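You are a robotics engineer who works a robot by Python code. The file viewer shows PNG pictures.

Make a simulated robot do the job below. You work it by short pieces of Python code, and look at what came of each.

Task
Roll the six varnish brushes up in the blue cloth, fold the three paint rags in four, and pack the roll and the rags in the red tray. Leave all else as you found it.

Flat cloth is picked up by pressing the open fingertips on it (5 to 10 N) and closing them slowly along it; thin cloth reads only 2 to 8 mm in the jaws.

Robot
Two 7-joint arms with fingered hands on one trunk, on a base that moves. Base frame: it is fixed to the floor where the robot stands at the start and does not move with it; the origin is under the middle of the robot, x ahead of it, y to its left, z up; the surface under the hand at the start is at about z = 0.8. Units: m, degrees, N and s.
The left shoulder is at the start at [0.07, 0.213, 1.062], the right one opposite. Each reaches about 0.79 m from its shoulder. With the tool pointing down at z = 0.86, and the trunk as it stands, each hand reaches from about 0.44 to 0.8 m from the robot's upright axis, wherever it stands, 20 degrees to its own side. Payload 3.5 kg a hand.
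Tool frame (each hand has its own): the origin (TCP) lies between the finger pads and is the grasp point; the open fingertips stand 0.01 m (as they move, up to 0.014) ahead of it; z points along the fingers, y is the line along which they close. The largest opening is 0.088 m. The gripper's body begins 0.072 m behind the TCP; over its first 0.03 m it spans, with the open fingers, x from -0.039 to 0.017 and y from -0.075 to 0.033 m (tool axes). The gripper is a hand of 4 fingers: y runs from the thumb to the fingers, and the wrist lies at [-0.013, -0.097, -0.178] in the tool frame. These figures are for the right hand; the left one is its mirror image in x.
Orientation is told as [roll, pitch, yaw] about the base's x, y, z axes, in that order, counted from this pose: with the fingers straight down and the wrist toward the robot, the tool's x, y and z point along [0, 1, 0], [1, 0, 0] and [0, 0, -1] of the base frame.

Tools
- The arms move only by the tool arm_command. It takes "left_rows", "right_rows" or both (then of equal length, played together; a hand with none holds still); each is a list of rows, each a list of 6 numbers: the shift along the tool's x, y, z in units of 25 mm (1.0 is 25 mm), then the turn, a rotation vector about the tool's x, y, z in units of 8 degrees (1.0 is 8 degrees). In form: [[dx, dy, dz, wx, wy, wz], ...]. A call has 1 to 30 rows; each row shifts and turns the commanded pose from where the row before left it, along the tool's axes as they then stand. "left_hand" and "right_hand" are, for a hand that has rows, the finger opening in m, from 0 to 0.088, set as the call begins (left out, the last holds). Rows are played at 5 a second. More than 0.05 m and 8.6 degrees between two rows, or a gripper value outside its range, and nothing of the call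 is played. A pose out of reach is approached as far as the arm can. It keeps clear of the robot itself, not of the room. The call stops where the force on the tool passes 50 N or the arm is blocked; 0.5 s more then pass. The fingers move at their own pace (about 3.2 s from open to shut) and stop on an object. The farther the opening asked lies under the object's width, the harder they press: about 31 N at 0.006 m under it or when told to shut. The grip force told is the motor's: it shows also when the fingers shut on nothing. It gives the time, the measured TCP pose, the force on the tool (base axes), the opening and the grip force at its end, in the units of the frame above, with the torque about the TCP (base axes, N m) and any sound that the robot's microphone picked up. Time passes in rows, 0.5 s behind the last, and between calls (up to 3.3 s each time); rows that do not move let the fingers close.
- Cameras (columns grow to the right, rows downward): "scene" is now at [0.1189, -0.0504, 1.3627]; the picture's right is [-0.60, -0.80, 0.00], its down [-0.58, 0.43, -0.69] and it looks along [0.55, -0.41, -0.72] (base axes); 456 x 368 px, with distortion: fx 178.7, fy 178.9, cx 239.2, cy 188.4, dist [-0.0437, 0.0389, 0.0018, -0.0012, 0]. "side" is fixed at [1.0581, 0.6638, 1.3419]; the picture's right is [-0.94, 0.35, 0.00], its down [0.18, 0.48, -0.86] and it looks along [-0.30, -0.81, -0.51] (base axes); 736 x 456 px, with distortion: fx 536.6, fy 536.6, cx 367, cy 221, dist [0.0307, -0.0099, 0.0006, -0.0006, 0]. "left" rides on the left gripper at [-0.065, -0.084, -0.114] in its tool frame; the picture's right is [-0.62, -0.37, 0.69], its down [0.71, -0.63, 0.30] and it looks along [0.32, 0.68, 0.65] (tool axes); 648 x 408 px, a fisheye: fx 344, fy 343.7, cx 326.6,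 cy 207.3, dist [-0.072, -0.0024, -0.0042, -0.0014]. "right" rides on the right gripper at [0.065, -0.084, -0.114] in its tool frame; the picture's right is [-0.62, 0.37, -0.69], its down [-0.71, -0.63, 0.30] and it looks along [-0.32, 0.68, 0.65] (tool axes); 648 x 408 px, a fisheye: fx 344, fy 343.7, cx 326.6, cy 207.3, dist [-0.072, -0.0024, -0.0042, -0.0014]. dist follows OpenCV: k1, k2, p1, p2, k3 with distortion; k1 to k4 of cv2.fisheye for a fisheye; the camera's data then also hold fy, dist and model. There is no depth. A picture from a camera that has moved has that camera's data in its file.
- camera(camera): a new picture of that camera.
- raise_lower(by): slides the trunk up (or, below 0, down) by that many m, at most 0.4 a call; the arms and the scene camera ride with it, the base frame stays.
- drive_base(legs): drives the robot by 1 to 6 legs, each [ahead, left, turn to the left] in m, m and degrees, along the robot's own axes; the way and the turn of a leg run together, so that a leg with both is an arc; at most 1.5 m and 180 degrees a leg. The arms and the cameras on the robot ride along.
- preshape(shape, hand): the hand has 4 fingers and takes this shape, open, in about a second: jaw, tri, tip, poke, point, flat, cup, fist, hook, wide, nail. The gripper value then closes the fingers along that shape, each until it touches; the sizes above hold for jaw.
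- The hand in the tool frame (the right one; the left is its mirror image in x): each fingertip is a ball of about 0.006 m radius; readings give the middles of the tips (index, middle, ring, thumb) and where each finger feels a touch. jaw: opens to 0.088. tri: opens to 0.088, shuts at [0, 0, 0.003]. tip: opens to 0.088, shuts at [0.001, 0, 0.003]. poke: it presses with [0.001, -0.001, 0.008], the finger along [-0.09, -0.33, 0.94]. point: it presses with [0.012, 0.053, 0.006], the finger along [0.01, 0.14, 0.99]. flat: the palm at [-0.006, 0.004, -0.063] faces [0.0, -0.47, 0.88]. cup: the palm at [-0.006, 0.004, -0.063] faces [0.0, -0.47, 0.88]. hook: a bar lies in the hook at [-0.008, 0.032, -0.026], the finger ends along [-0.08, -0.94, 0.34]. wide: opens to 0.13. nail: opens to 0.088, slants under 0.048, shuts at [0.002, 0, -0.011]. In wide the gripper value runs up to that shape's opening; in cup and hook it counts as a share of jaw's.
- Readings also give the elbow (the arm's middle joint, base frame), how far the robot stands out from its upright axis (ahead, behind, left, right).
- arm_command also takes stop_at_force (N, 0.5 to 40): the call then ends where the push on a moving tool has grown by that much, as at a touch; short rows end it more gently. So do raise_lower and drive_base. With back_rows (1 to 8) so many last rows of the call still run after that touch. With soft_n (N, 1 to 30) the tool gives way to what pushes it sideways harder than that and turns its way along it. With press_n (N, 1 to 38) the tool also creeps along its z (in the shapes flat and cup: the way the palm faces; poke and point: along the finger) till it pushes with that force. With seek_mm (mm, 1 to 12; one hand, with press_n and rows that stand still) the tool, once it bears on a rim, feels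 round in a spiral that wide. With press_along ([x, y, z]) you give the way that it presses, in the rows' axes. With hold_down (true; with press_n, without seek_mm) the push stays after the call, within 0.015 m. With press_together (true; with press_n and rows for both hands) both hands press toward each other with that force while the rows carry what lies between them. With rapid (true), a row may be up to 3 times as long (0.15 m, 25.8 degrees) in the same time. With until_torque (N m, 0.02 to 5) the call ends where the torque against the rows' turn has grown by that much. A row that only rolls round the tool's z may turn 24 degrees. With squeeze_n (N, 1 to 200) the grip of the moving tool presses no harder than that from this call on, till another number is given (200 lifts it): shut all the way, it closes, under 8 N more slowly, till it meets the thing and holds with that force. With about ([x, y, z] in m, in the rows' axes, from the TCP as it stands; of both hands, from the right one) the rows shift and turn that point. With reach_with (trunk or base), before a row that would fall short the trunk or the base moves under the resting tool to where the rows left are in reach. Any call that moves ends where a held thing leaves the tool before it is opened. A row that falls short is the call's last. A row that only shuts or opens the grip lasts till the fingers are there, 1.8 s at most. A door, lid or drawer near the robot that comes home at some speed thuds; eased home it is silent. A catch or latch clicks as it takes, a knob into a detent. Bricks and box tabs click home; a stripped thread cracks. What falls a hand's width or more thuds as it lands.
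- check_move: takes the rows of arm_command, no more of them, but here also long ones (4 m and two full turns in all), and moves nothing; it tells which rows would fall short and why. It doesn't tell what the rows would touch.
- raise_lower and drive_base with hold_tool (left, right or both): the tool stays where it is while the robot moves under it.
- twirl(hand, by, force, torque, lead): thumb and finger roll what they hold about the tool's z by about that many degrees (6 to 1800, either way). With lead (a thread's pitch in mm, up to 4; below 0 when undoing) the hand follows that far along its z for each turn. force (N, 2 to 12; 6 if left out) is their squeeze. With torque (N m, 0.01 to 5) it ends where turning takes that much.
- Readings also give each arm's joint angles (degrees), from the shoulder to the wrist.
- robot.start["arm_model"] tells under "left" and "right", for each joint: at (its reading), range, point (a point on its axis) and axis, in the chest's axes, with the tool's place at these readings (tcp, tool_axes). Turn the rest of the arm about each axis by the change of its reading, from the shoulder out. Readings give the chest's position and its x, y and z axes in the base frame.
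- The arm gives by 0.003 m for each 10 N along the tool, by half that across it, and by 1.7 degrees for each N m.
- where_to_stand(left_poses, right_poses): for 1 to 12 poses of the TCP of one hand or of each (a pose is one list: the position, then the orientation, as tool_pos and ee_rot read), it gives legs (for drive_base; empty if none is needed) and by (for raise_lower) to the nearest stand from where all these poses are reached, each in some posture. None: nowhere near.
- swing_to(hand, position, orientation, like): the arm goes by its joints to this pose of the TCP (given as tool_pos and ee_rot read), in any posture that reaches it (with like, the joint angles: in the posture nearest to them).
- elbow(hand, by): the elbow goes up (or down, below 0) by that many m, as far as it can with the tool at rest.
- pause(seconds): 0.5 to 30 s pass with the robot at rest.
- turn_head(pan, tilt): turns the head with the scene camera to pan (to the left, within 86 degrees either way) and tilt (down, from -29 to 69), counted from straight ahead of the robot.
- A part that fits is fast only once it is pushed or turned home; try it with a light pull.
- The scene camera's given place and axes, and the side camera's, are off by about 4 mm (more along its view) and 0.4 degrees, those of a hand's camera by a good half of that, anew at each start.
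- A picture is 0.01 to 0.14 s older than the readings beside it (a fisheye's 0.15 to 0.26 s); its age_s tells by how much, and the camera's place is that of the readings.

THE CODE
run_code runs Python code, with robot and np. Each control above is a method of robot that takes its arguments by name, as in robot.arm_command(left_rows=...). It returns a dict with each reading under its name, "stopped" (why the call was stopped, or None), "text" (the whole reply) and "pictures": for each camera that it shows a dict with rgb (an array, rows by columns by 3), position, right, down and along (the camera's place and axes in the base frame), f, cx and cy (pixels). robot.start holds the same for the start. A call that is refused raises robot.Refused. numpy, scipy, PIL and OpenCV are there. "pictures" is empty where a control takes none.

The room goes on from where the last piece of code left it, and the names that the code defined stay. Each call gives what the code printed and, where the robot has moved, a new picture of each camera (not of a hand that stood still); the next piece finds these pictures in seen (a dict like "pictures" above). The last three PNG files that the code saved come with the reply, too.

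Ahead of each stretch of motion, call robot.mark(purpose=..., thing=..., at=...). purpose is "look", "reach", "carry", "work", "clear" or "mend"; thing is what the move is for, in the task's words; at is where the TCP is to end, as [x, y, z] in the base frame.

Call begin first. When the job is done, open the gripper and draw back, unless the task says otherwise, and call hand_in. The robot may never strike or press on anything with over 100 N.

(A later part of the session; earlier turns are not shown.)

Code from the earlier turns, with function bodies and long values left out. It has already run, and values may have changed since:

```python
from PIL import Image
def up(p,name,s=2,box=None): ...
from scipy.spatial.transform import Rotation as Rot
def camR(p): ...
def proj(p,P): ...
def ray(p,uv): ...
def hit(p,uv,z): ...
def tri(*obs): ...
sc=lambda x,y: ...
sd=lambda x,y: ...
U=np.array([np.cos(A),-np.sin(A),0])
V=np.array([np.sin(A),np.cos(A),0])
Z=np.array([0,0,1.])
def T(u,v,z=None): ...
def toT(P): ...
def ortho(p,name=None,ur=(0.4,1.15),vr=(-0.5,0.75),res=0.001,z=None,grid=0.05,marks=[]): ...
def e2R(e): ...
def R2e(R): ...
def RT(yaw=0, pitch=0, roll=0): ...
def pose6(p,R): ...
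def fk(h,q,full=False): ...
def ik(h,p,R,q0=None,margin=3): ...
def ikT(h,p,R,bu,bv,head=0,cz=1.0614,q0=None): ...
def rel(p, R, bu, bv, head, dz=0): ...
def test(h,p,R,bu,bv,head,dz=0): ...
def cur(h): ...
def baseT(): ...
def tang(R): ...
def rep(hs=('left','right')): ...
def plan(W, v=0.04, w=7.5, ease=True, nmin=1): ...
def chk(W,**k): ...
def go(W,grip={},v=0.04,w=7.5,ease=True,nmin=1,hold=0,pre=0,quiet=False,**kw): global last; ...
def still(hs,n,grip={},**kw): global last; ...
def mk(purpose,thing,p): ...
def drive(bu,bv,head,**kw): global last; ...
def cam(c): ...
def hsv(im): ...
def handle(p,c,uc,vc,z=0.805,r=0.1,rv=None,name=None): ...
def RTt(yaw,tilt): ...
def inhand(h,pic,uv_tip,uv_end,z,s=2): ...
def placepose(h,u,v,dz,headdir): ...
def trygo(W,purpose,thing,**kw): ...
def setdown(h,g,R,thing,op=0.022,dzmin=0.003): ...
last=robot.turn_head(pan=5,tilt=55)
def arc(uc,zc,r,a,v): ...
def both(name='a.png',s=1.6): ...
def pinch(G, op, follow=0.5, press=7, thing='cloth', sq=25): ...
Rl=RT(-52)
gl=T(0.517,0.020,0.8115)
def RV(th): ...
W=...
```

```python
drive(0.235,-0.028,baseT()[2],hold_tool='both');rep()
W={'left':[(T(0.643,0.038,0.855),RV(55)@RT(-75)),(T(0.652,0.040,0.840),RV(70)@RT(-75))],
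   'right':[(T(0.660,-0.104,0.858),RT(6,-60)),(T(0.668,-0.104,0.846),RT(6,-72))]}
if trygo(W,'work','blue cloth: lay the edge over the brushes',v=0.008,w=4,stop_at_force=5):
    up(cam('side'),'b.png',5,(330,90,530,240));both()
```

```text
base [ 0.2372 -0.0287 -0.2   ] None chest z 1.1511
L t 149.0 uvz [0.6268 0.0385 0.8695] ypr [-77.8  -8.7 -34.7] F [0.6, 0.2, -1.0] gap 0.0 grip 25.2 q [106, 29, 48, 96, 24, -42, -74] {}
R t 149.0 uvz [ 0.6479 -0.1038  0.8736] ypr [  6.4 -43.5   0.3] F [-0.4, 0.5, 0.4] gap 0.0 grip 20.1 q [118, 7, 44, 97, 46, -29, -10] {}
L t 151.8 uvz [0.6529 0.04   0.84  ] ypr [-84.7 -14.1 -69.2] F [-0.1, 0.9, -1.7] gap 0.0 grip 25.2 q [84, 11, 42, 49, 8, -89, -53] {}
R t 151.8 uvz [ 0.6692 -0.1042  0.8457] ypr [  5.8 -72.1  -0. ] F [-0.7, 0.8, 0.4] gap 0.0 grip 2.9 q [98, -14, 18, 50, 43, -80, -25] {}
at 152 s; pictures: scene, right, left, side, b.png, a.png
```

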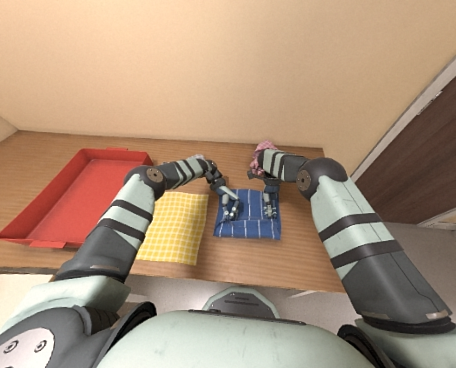

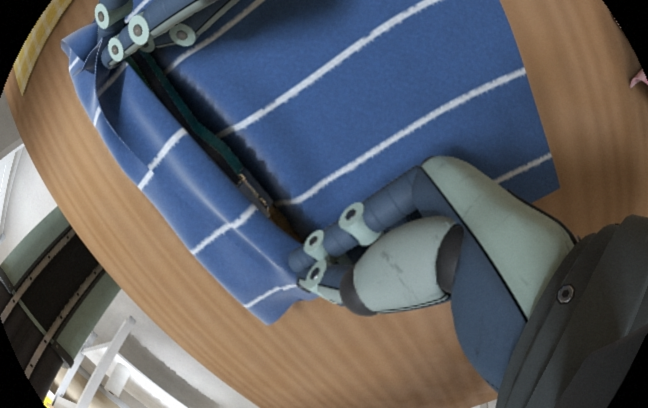

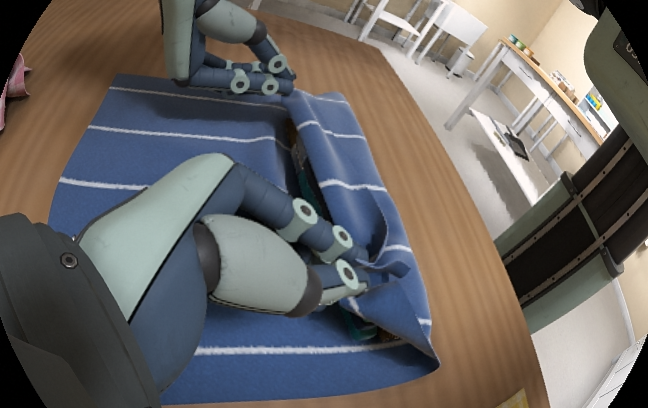

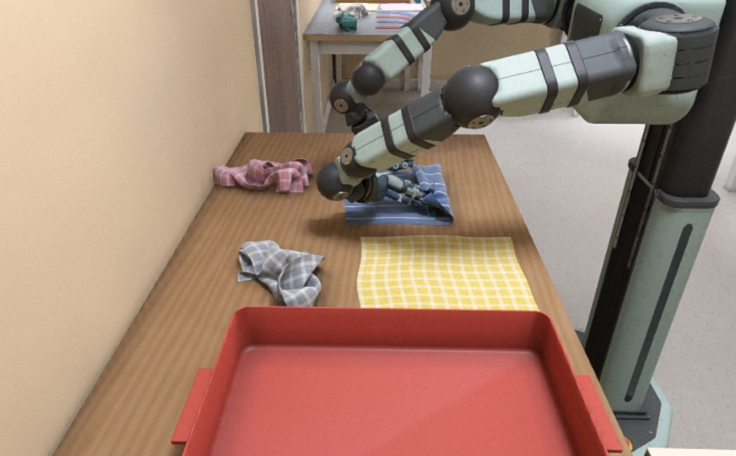

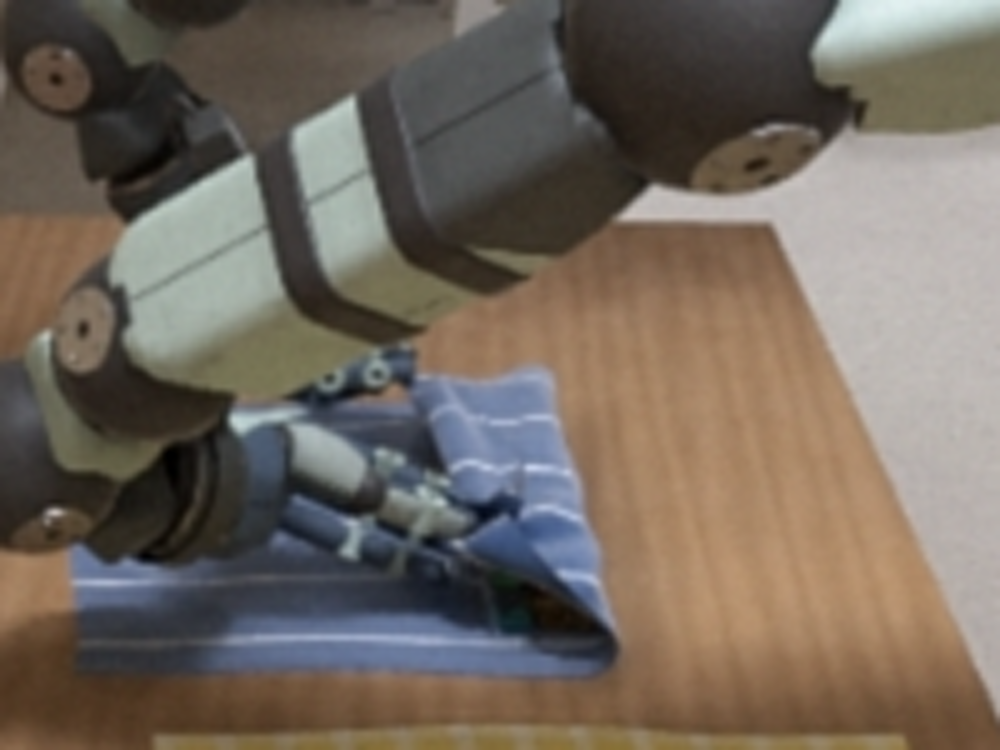

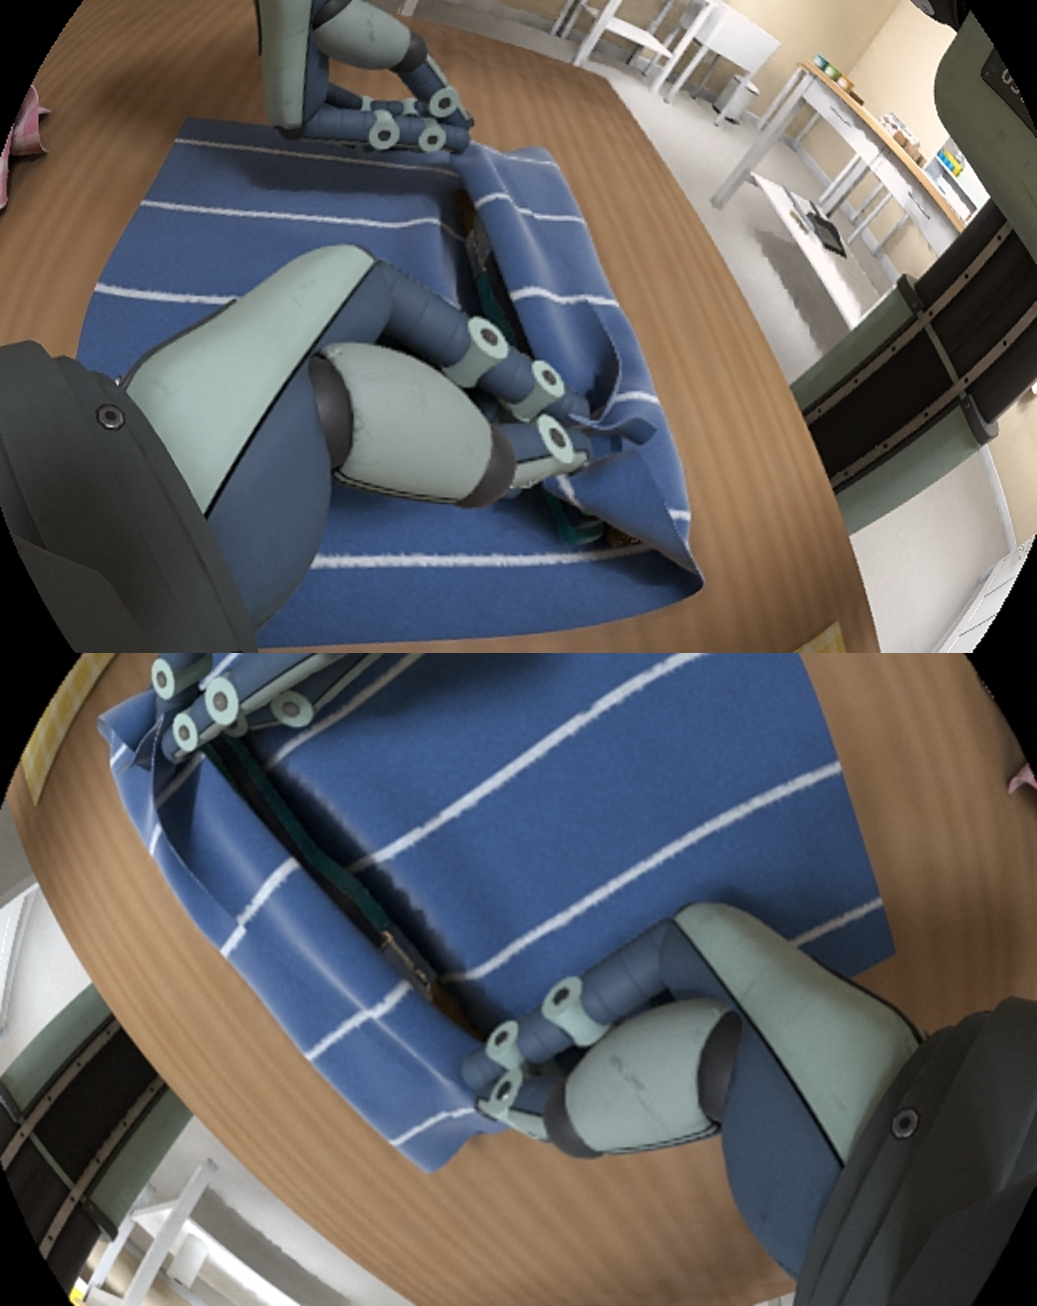

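```python
pl_,Rl=cur('left');pr_,Rr=cur('right')
mk('clear','blue cloth',T(0.66,0.06,0.885))
go({'left':[(pl_+U*0.022+Z*0.004,Rl)],'right':[(pr_+U*0.008+Z*0.012,RT(6,-65))]},grip={'left':0.035,'right':0.04},pre=3,v=0.007,ease=False,quiet=True)
W={'left':[(T(0.66,0.05,0.875),RV(35)@RT(-50)),(T(0.635,0.055,0.875),RT(-8,-15))],
   'right':[(T(0.66,-0.104,0.875),RT(6,-38)),(T(0.645,-0.104,0.875),RT(8,-15))]}
if trygo(W,'reach','blue cloth: hem',v=0.02,w=7.5):
    up(cam('side'),'b.png',5,(330,90,530,240));both()
```

```text
L t 159.7 uvz [0.634  0.0541 0.8756] ypr [ -8.2 -15.    0. ] F [-0.4, -0.2, -0.5] gap 0.035 grip 0.1 q [136, -2, 28, 128, 22, 11, 11] {}
R t 159.7 uvz [ 0.6437 -0.105   0.8756] ypr [  8.2 -15.    0.3] F [-0.1, 0.3, 0.2] gap 0.0402 grip 0.0 q [123, 14, 47, 124, 46, 12, 3] {}
at 160 s; pictures: scene, right, left, side, b.png, a.png
```

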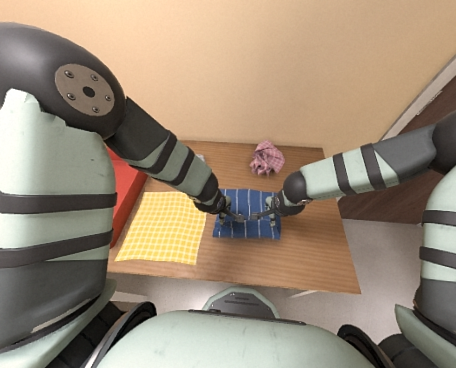

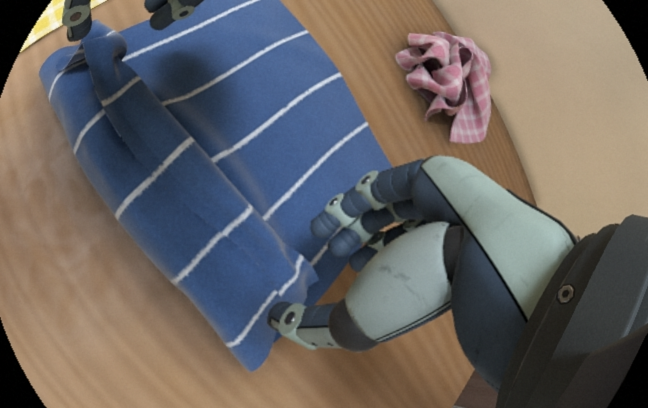

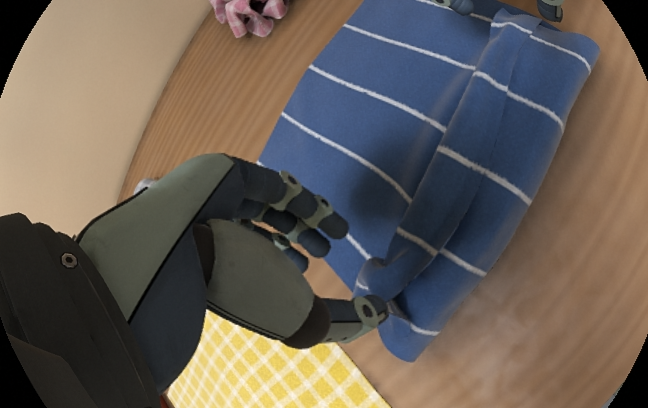

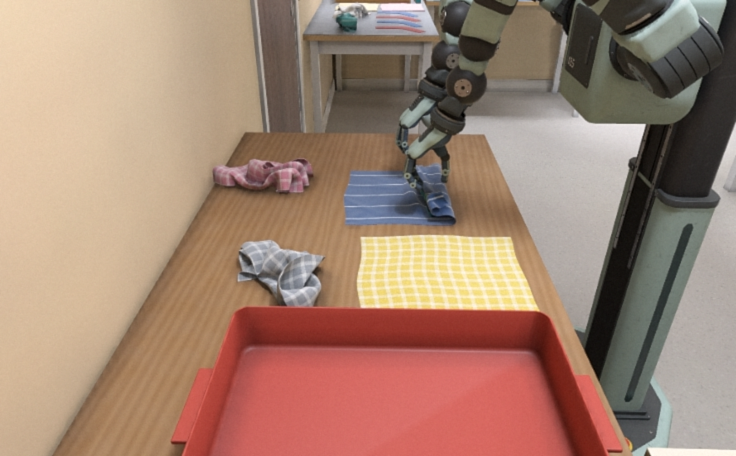

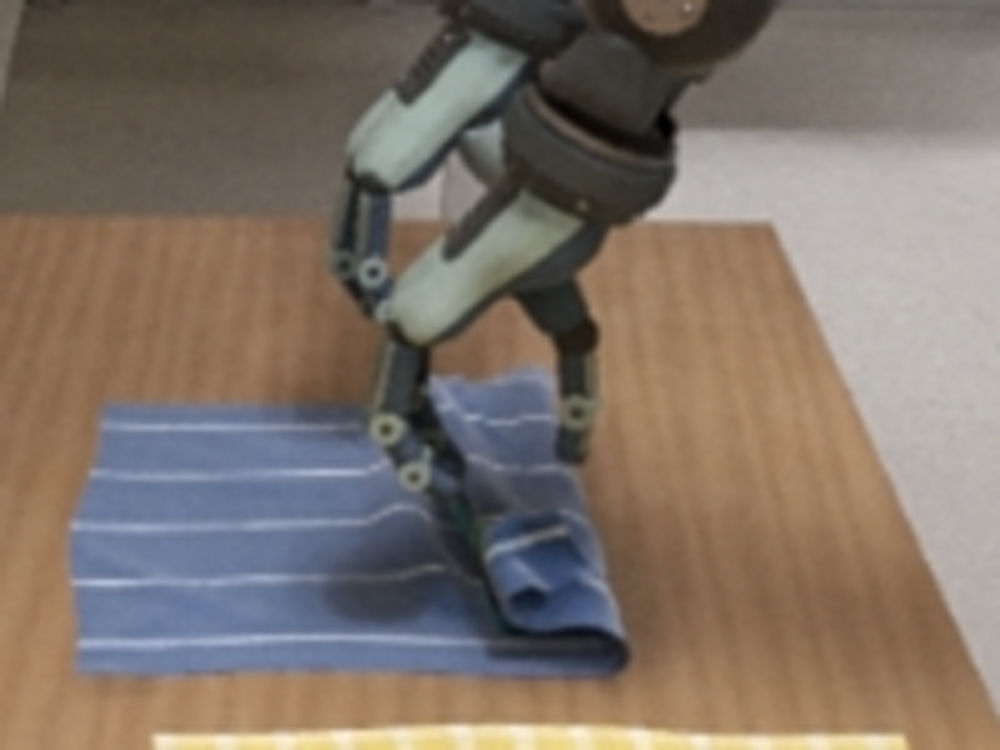

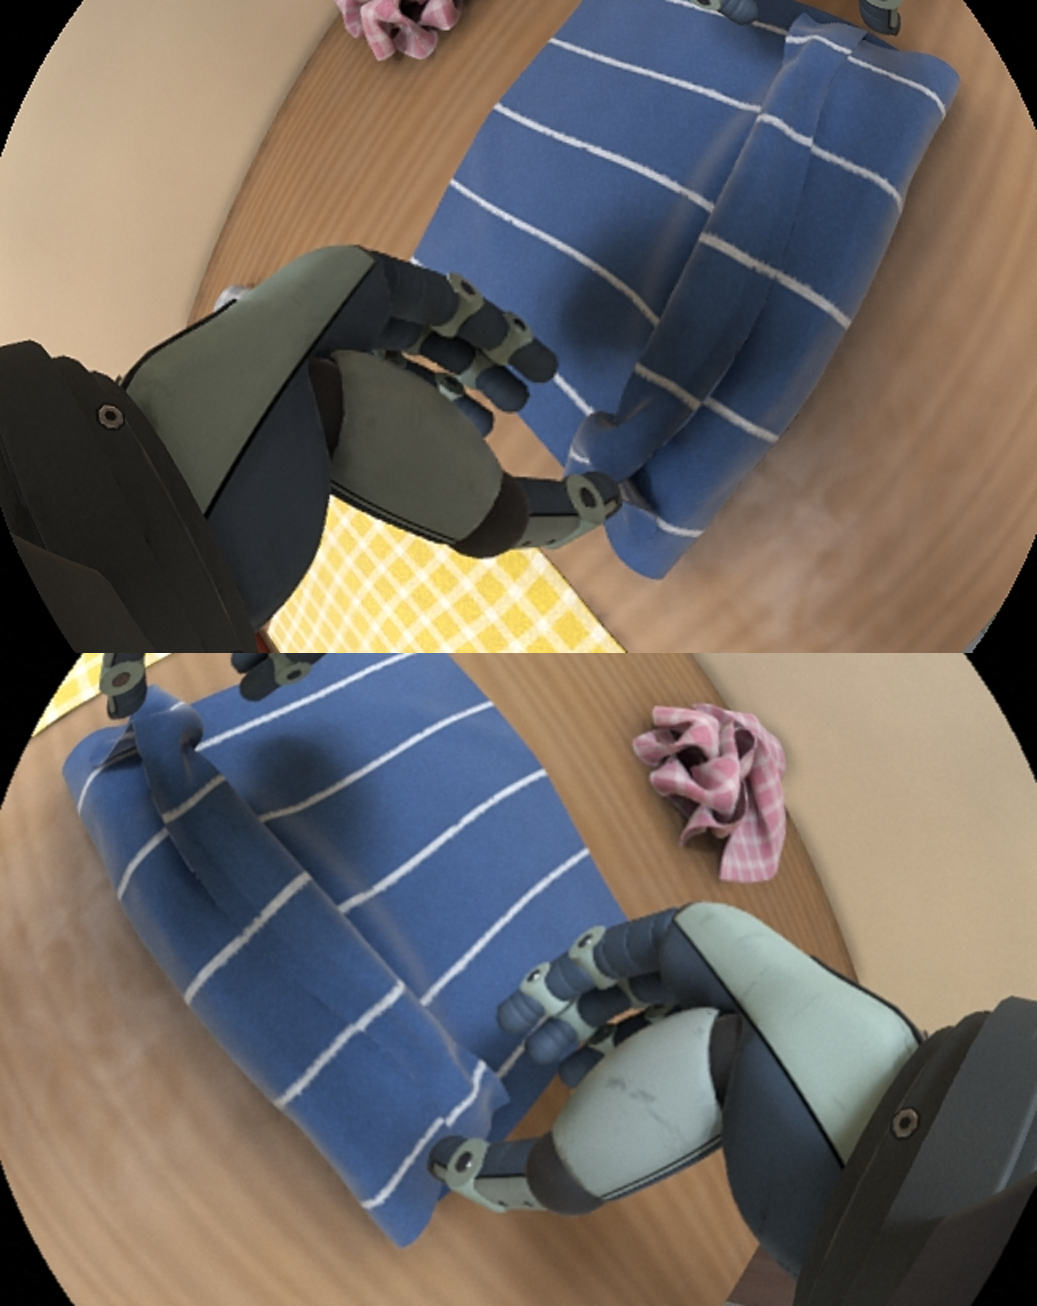

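```python
pl,pr=seen['left'],seen['right']
k=dict(ur=(0.55,0.72),vr=(-0.17,0.12),res=0.0004,z=0.837,grid=0.02)
Image.fromarray(np.vstack([ortho(pl,**k),ortho(pr,**k),ortho(seen['side'],**k)])).save('a.png')
```

```text
at 160 s; pictures: a.png
```

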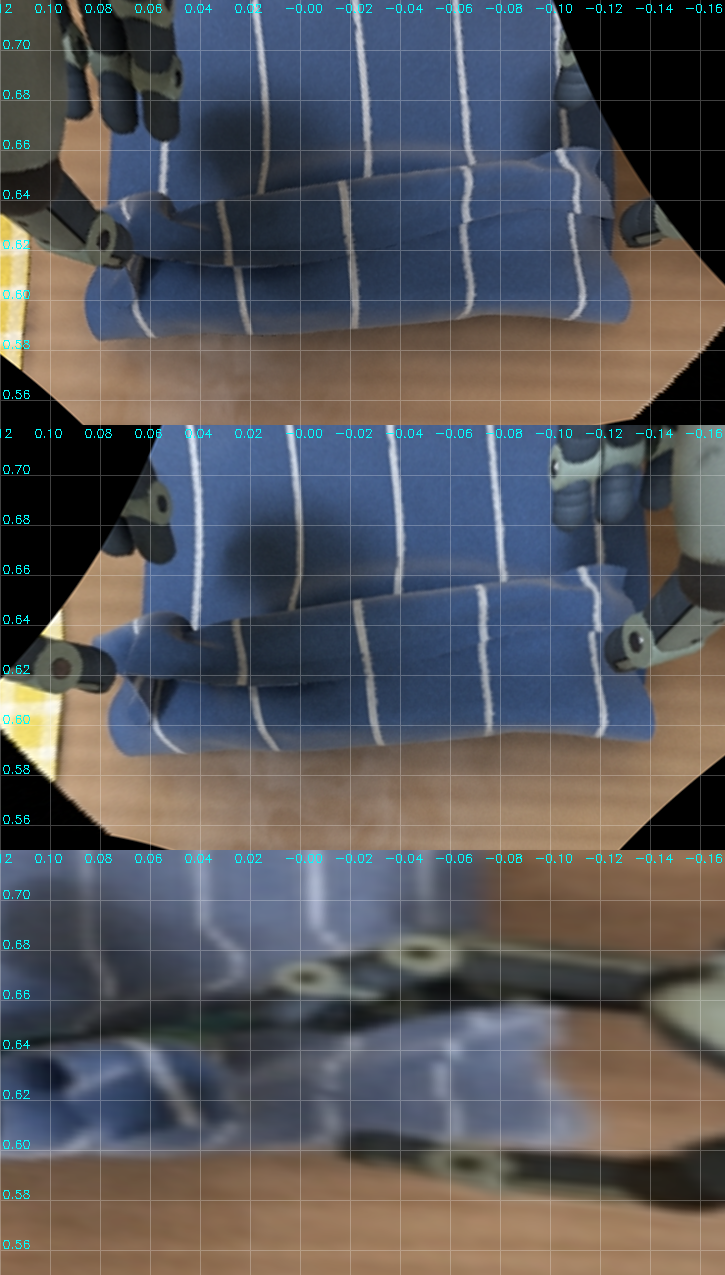

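```python
Rl=RT(-5,0,-7);Rr=RT(15,0,7)
def tipat(R,u,v,z,y=0.046): return T(u,v,z)-R[:,1]*y
gl=tipat(Rl,0.616,0.020,0.855);gr=tipat(Rr,0.635,-0.082,0.855)
print(toT(gl),toT(gr))
W={'left':[(gl+Z*0.018,Rl),(gl,Rl)],'right':[(gr+Z*0.018,Rr),(gr,Rr)]}
if trygo(W,'work','blue cloth: stroke the hem forward',grip={'left':0.08,'right':0.08},v=[0.012,0.008]):
    still(['left','right'],4,press_n=1.8,hold_down=True)
    up(cam('side'),'b.png',5,(330,90,530,240));both()
```

```text
[0.5702 0.024  0.855 ] [ 0.5906 -0.0939  0.855 ]
NOT MOVED: left hand would fall short: row 6 (row 6: joint 4 at its end (1 is at the shoulder); short by 0.003 m and 2.0 degrees; another posture of the arm reaches the last pose; with reach_with the robot looks for a place from which the rows are in reach)
left fingertips at the last pose, as now bent (base frame): [[0.558, -0.202, 0.852], [0.565, -0.19, 0.851], [0.572, -0.177, 0.852], [0.518, -0.176, 0.853]]
right fingertips at the last pose, as now bent (base frame): [[0.543, -0.301, 0.852], [0.541, -0.316, 0.851], [0.54, -0.33, 0.852], [0.49, -0.3, 0.853]]
at 160 s; pictures: scene, side
```

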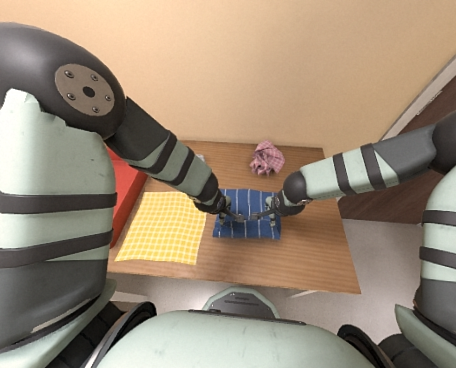

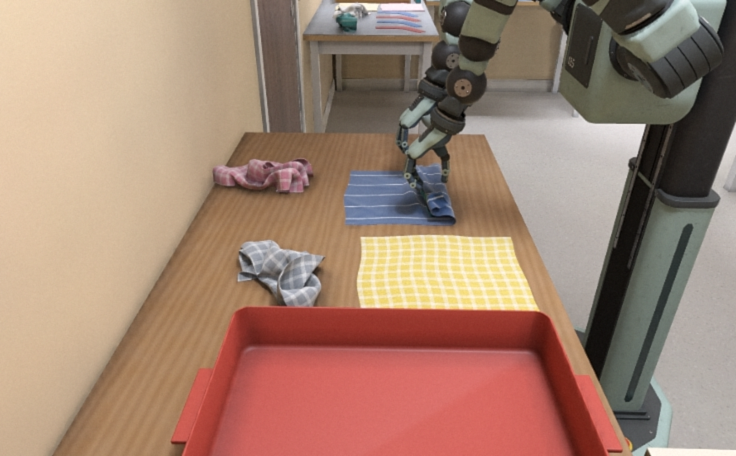

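```python
Rl=RT(-5,-13,-7);Rr=RT(15,-13,7)
gl=tipat(Rl,0.616,0.020,0.855);gr=tipat(Rr,0.635,-0.082,0.855)
W={'left':[(gl+Z*0.014,Rl),(gl,Rl)],'right':[(gr+Z*0.014,Rr),(gr,Rr)]}
if trygo(W,'work','blue cloth: stroke the hem forward',grip={'left':0.08,'right':0.08},v=[0.008,0.006]):
    still(['left','right'],4,press_n=1.8,hold_down=True)
    up(cam('side'),'b.png',5,(330,90,530,240));both()
```

```text
L t 163.0 uvz [0.5721 0.0236 0.8658] ypr [ -4.8 -13.2  -6.9] F [0.2, 0.0, -0.7] gap 0.0808 grip 0.0 q [135, -7, 34, 139, 24, 25, 30] {}
R t 163.0 uvz [ 0.5929 -0.0933  0.8655] ypr [ 14.8 -12.9   6.8] F [-0.3, 0.3, 0.2] gap 0.0808 grip 0.1 q [120, 18, 48, 135, 42, 24, 3] {}
L t 164.0 uvz [0.5715 0.0234 0.8622] ypr [ -4.8 -13.2  -6.9] F [-0.1, -0.2, -0.4] gap 0.0808 grip 0.0 q [135, -8, 34, 139, 24, 26, 30] {}
R t 164.0 uvz [ 0.5929 -0.0929  0.8626] ypr [ 14.8 -12.9   6.8] F [-0.2, 0.5, 0.0] gap 0.0808 grip 0.0 q [120, 18, 47, 135, 42, 24, 3] {}
at 164 s; pictures: scene, right, left, side, b.png, a.png
```

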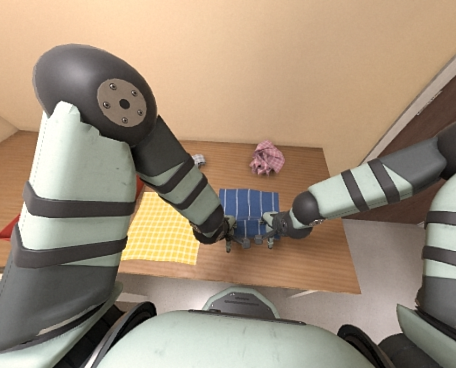

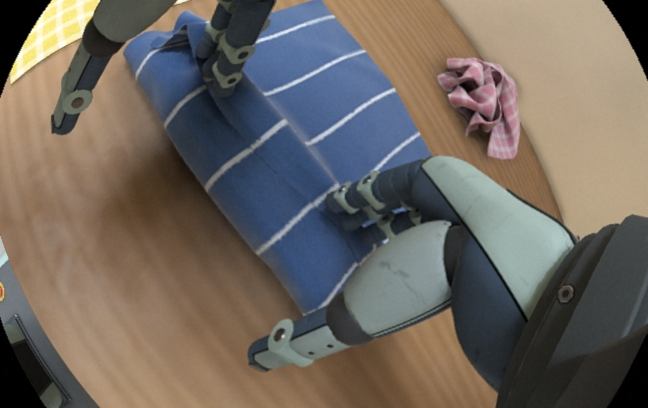

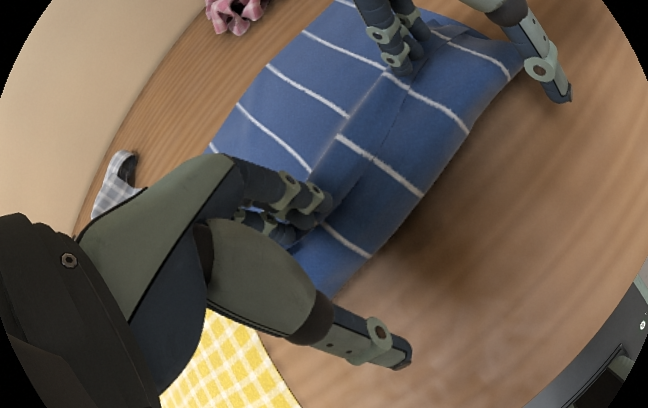

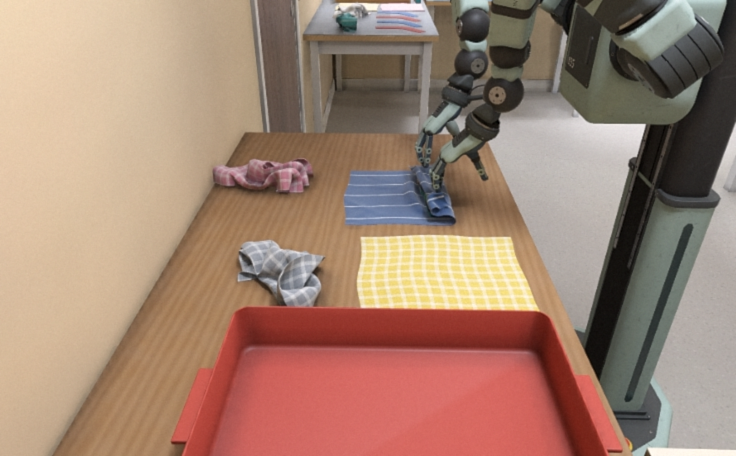

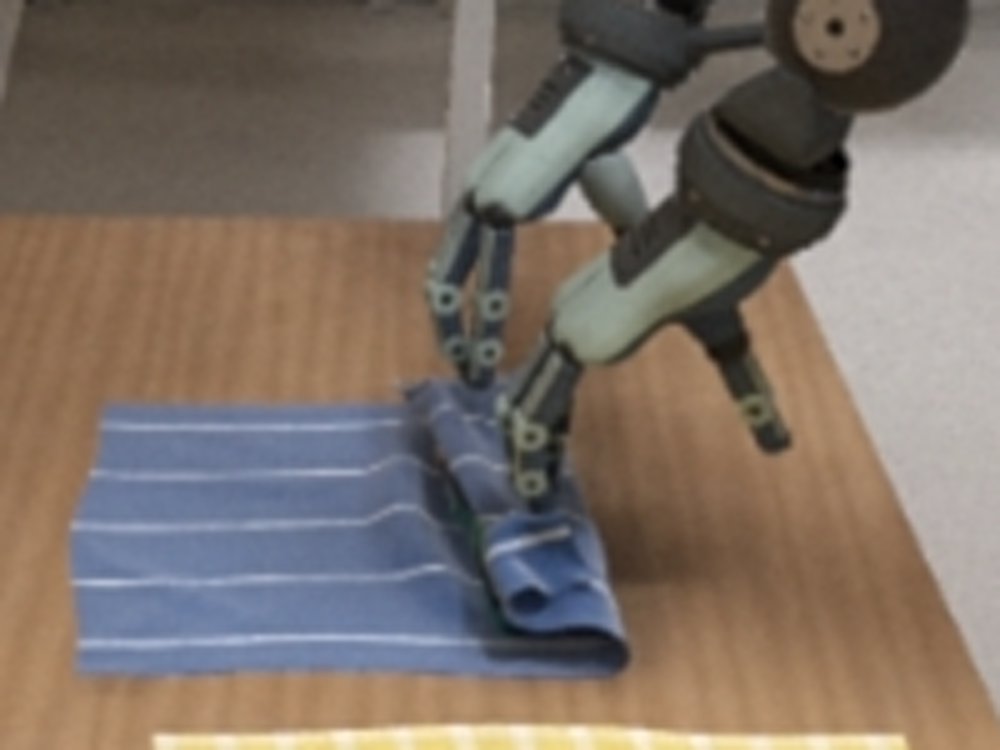

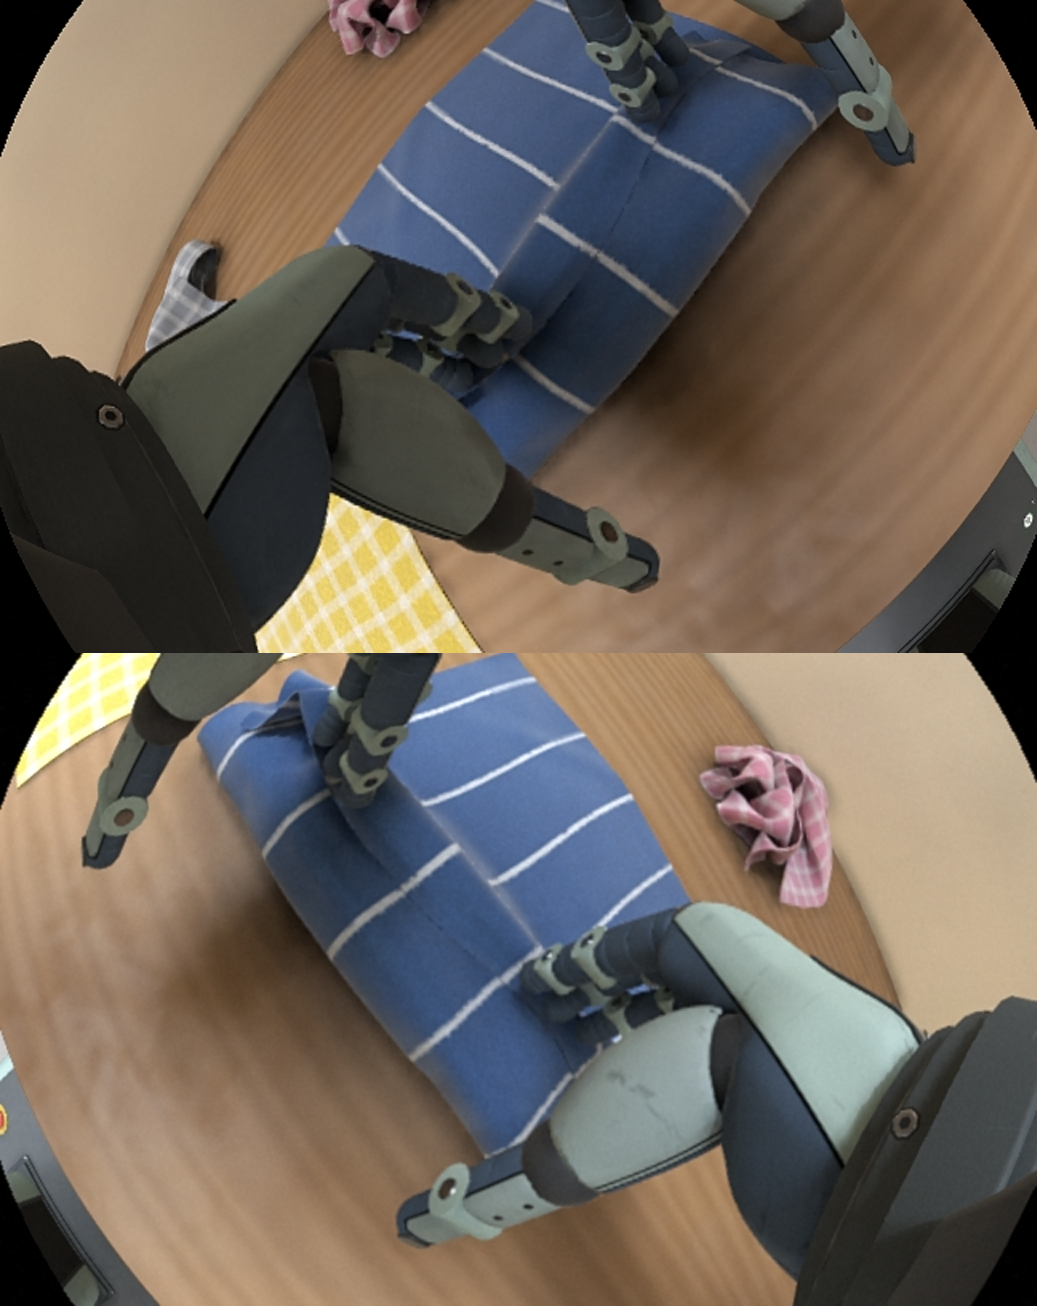

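```python
pl_,Rl=cur('left');pr_,Rr=cur('right')
go({'left':[(pl_-Z*0.010,Rl)],'right':[(pr_-Z*0.010,Rr)]},v=0.002,ease=False,stop_at_force=1.5)
pl_,Rl=cur('left');pr_,Rr=cur('right')
fw=U*np.cos(np.radians(5))+V*np.sin(np.radians(5))
go({'left':[(pl_+fw*0.024,Rl)],'right':[(pr_+fw*0.020,Rr)]},v=0.004,ease=False,press_n=1.5)
up(cam('side'),'b.png',5,(330,90,530,240));both()
```

```text
L t 165.5 uvz [0.5709 0.024  0.852 ] ypr [ -4.8 -13.2  -6.9] F [0.0, -0.1, -0.1] gap 0.0808 grip 0.0 q [132, -8, 33, 138, 24, 27, 30] {}
R t 165.5 uvz [ 0.5923 -0.093   0.8528] ypr [ 14.8 -12.9   6.8] F [0.0, 0.5, 0.2] gap 0.0808 grip 0.0 q [118, 17, 47, 134, 42, 26, 2] {}
L t 167.5 uvz [0.595  0.0254 0.8508] ypr [ -4.8 -12.8  -6.8] F [-1.1, -0.1, 4.2] gap 0.0804 grip 0.0 q [131, -6, 31, 134, 22, 25, 24] {}
R t 167.5 uvz [ 0.611  -0.091   0.8498] ypr [ 14.8 -12.9   6.8] F [-0.3, 0.2, 0.3] gap 0.0808 grip 0.1 q [117, 17, 46, 130, 40, 24, -2] {}
at 168 s; pictures: scene, right, left, side, b.png, a.png
```

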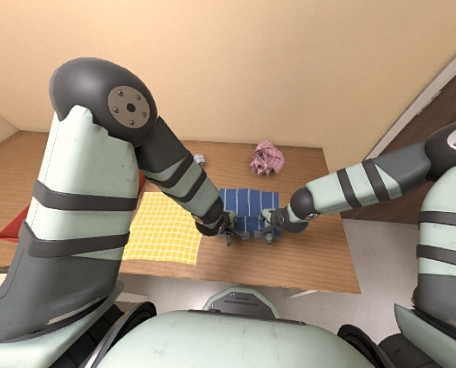

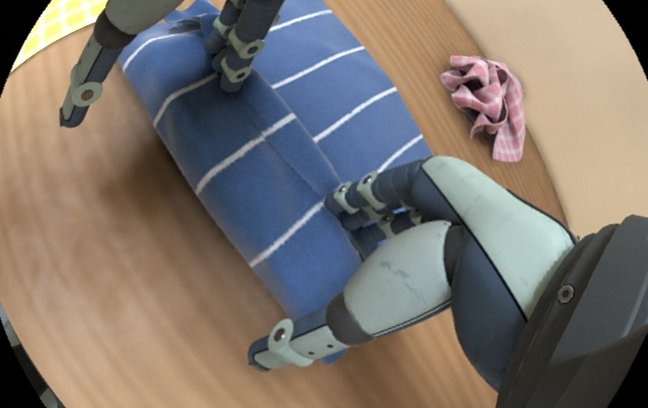

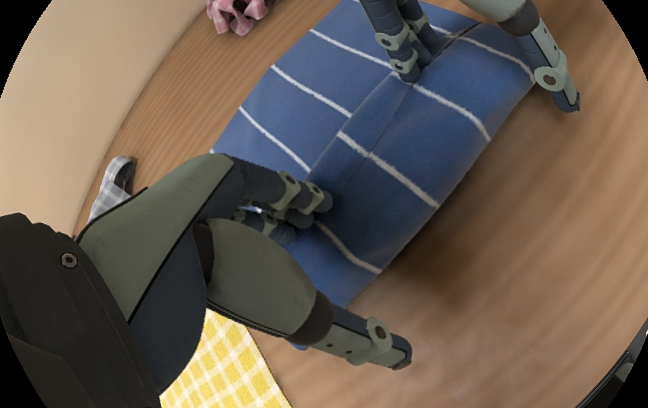

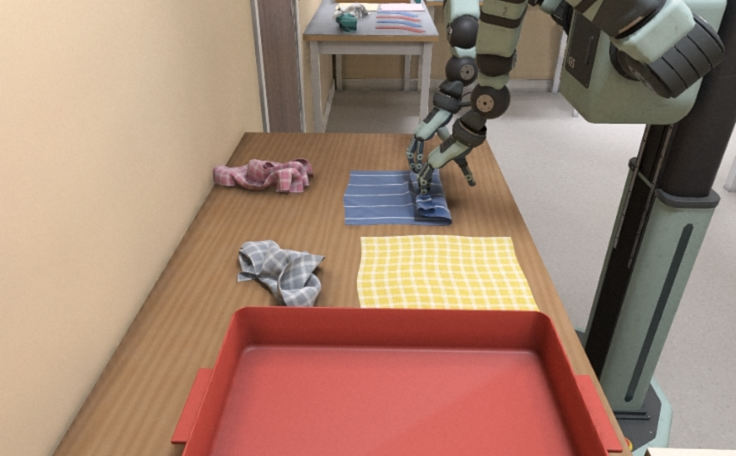

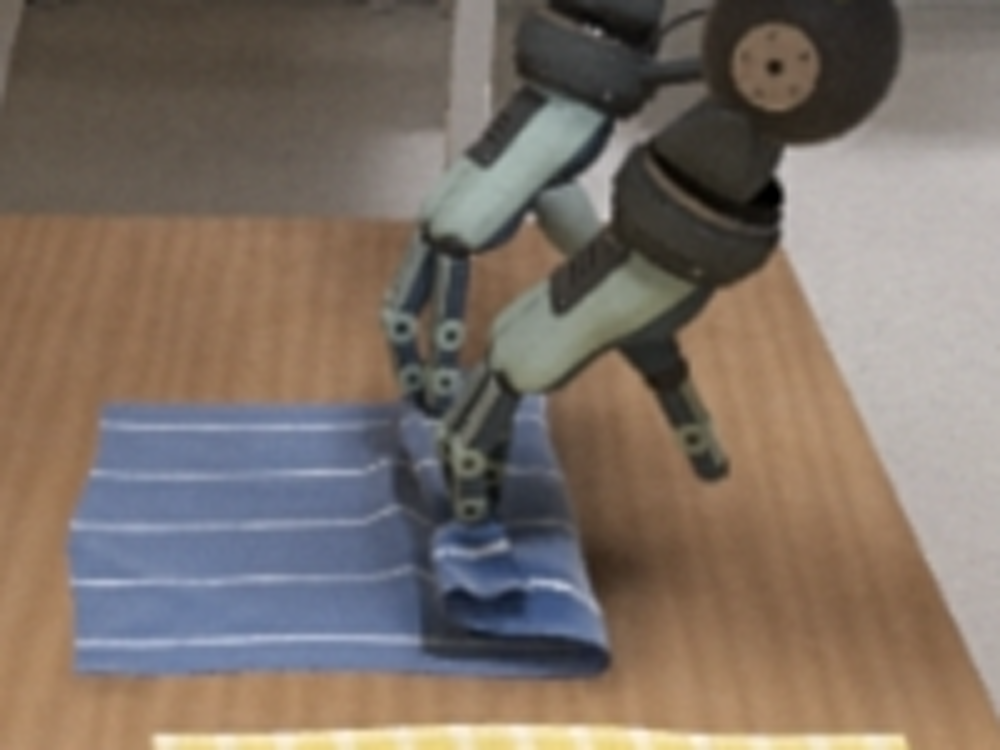

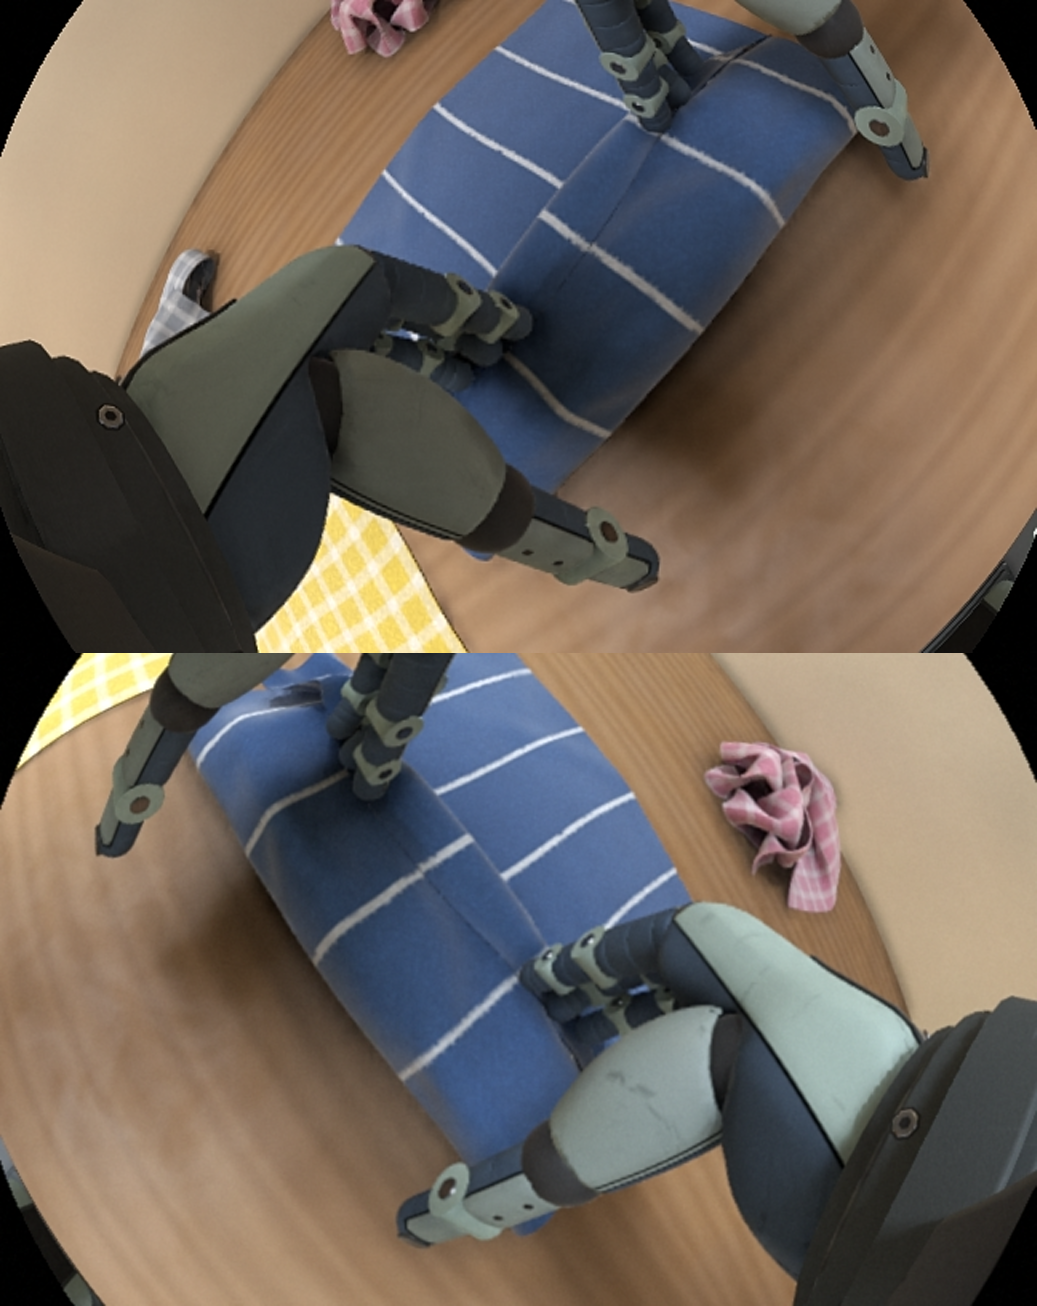

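```python
pl_,Rl=cur('left');pr_,Rr=cur('right')
go({'left':[(pl_+fw*0.018+Z*0.0005,Rl),(pl_+fw*0.027-Z*0.009,Rl)],'right':[(pr_+fw*0.010-Z*0.002,Rr),(pr_+fw*0.018-Z*0.012,Rr)]},v=0.004,ease=False,stop_at_force=6)
up(cam('side'),'b.png',5,(330,90,530,240));both()
```

```text
L t 170.0 uvz [0.622  0.0276 0.8401] ypr [ -4.8 -13.   -6.9] F [0.1, -0.3, 0.7] gap 0.0808 grip 0.0 q [129, -4, 28, 128, 20, 22, 19] {}
R t 170.0 uvz [ 0.6296 -0.0894  0.8383] ypr [ 14.8 -13.    6.8] F [0.1, 0.7, 0.0] gap 0.0796 grip 0.1 q [115, 17, 45, 125, 38, 22, -6] {}
at 170 s; pictures: scene, right, left, side, b.png, a.png
```

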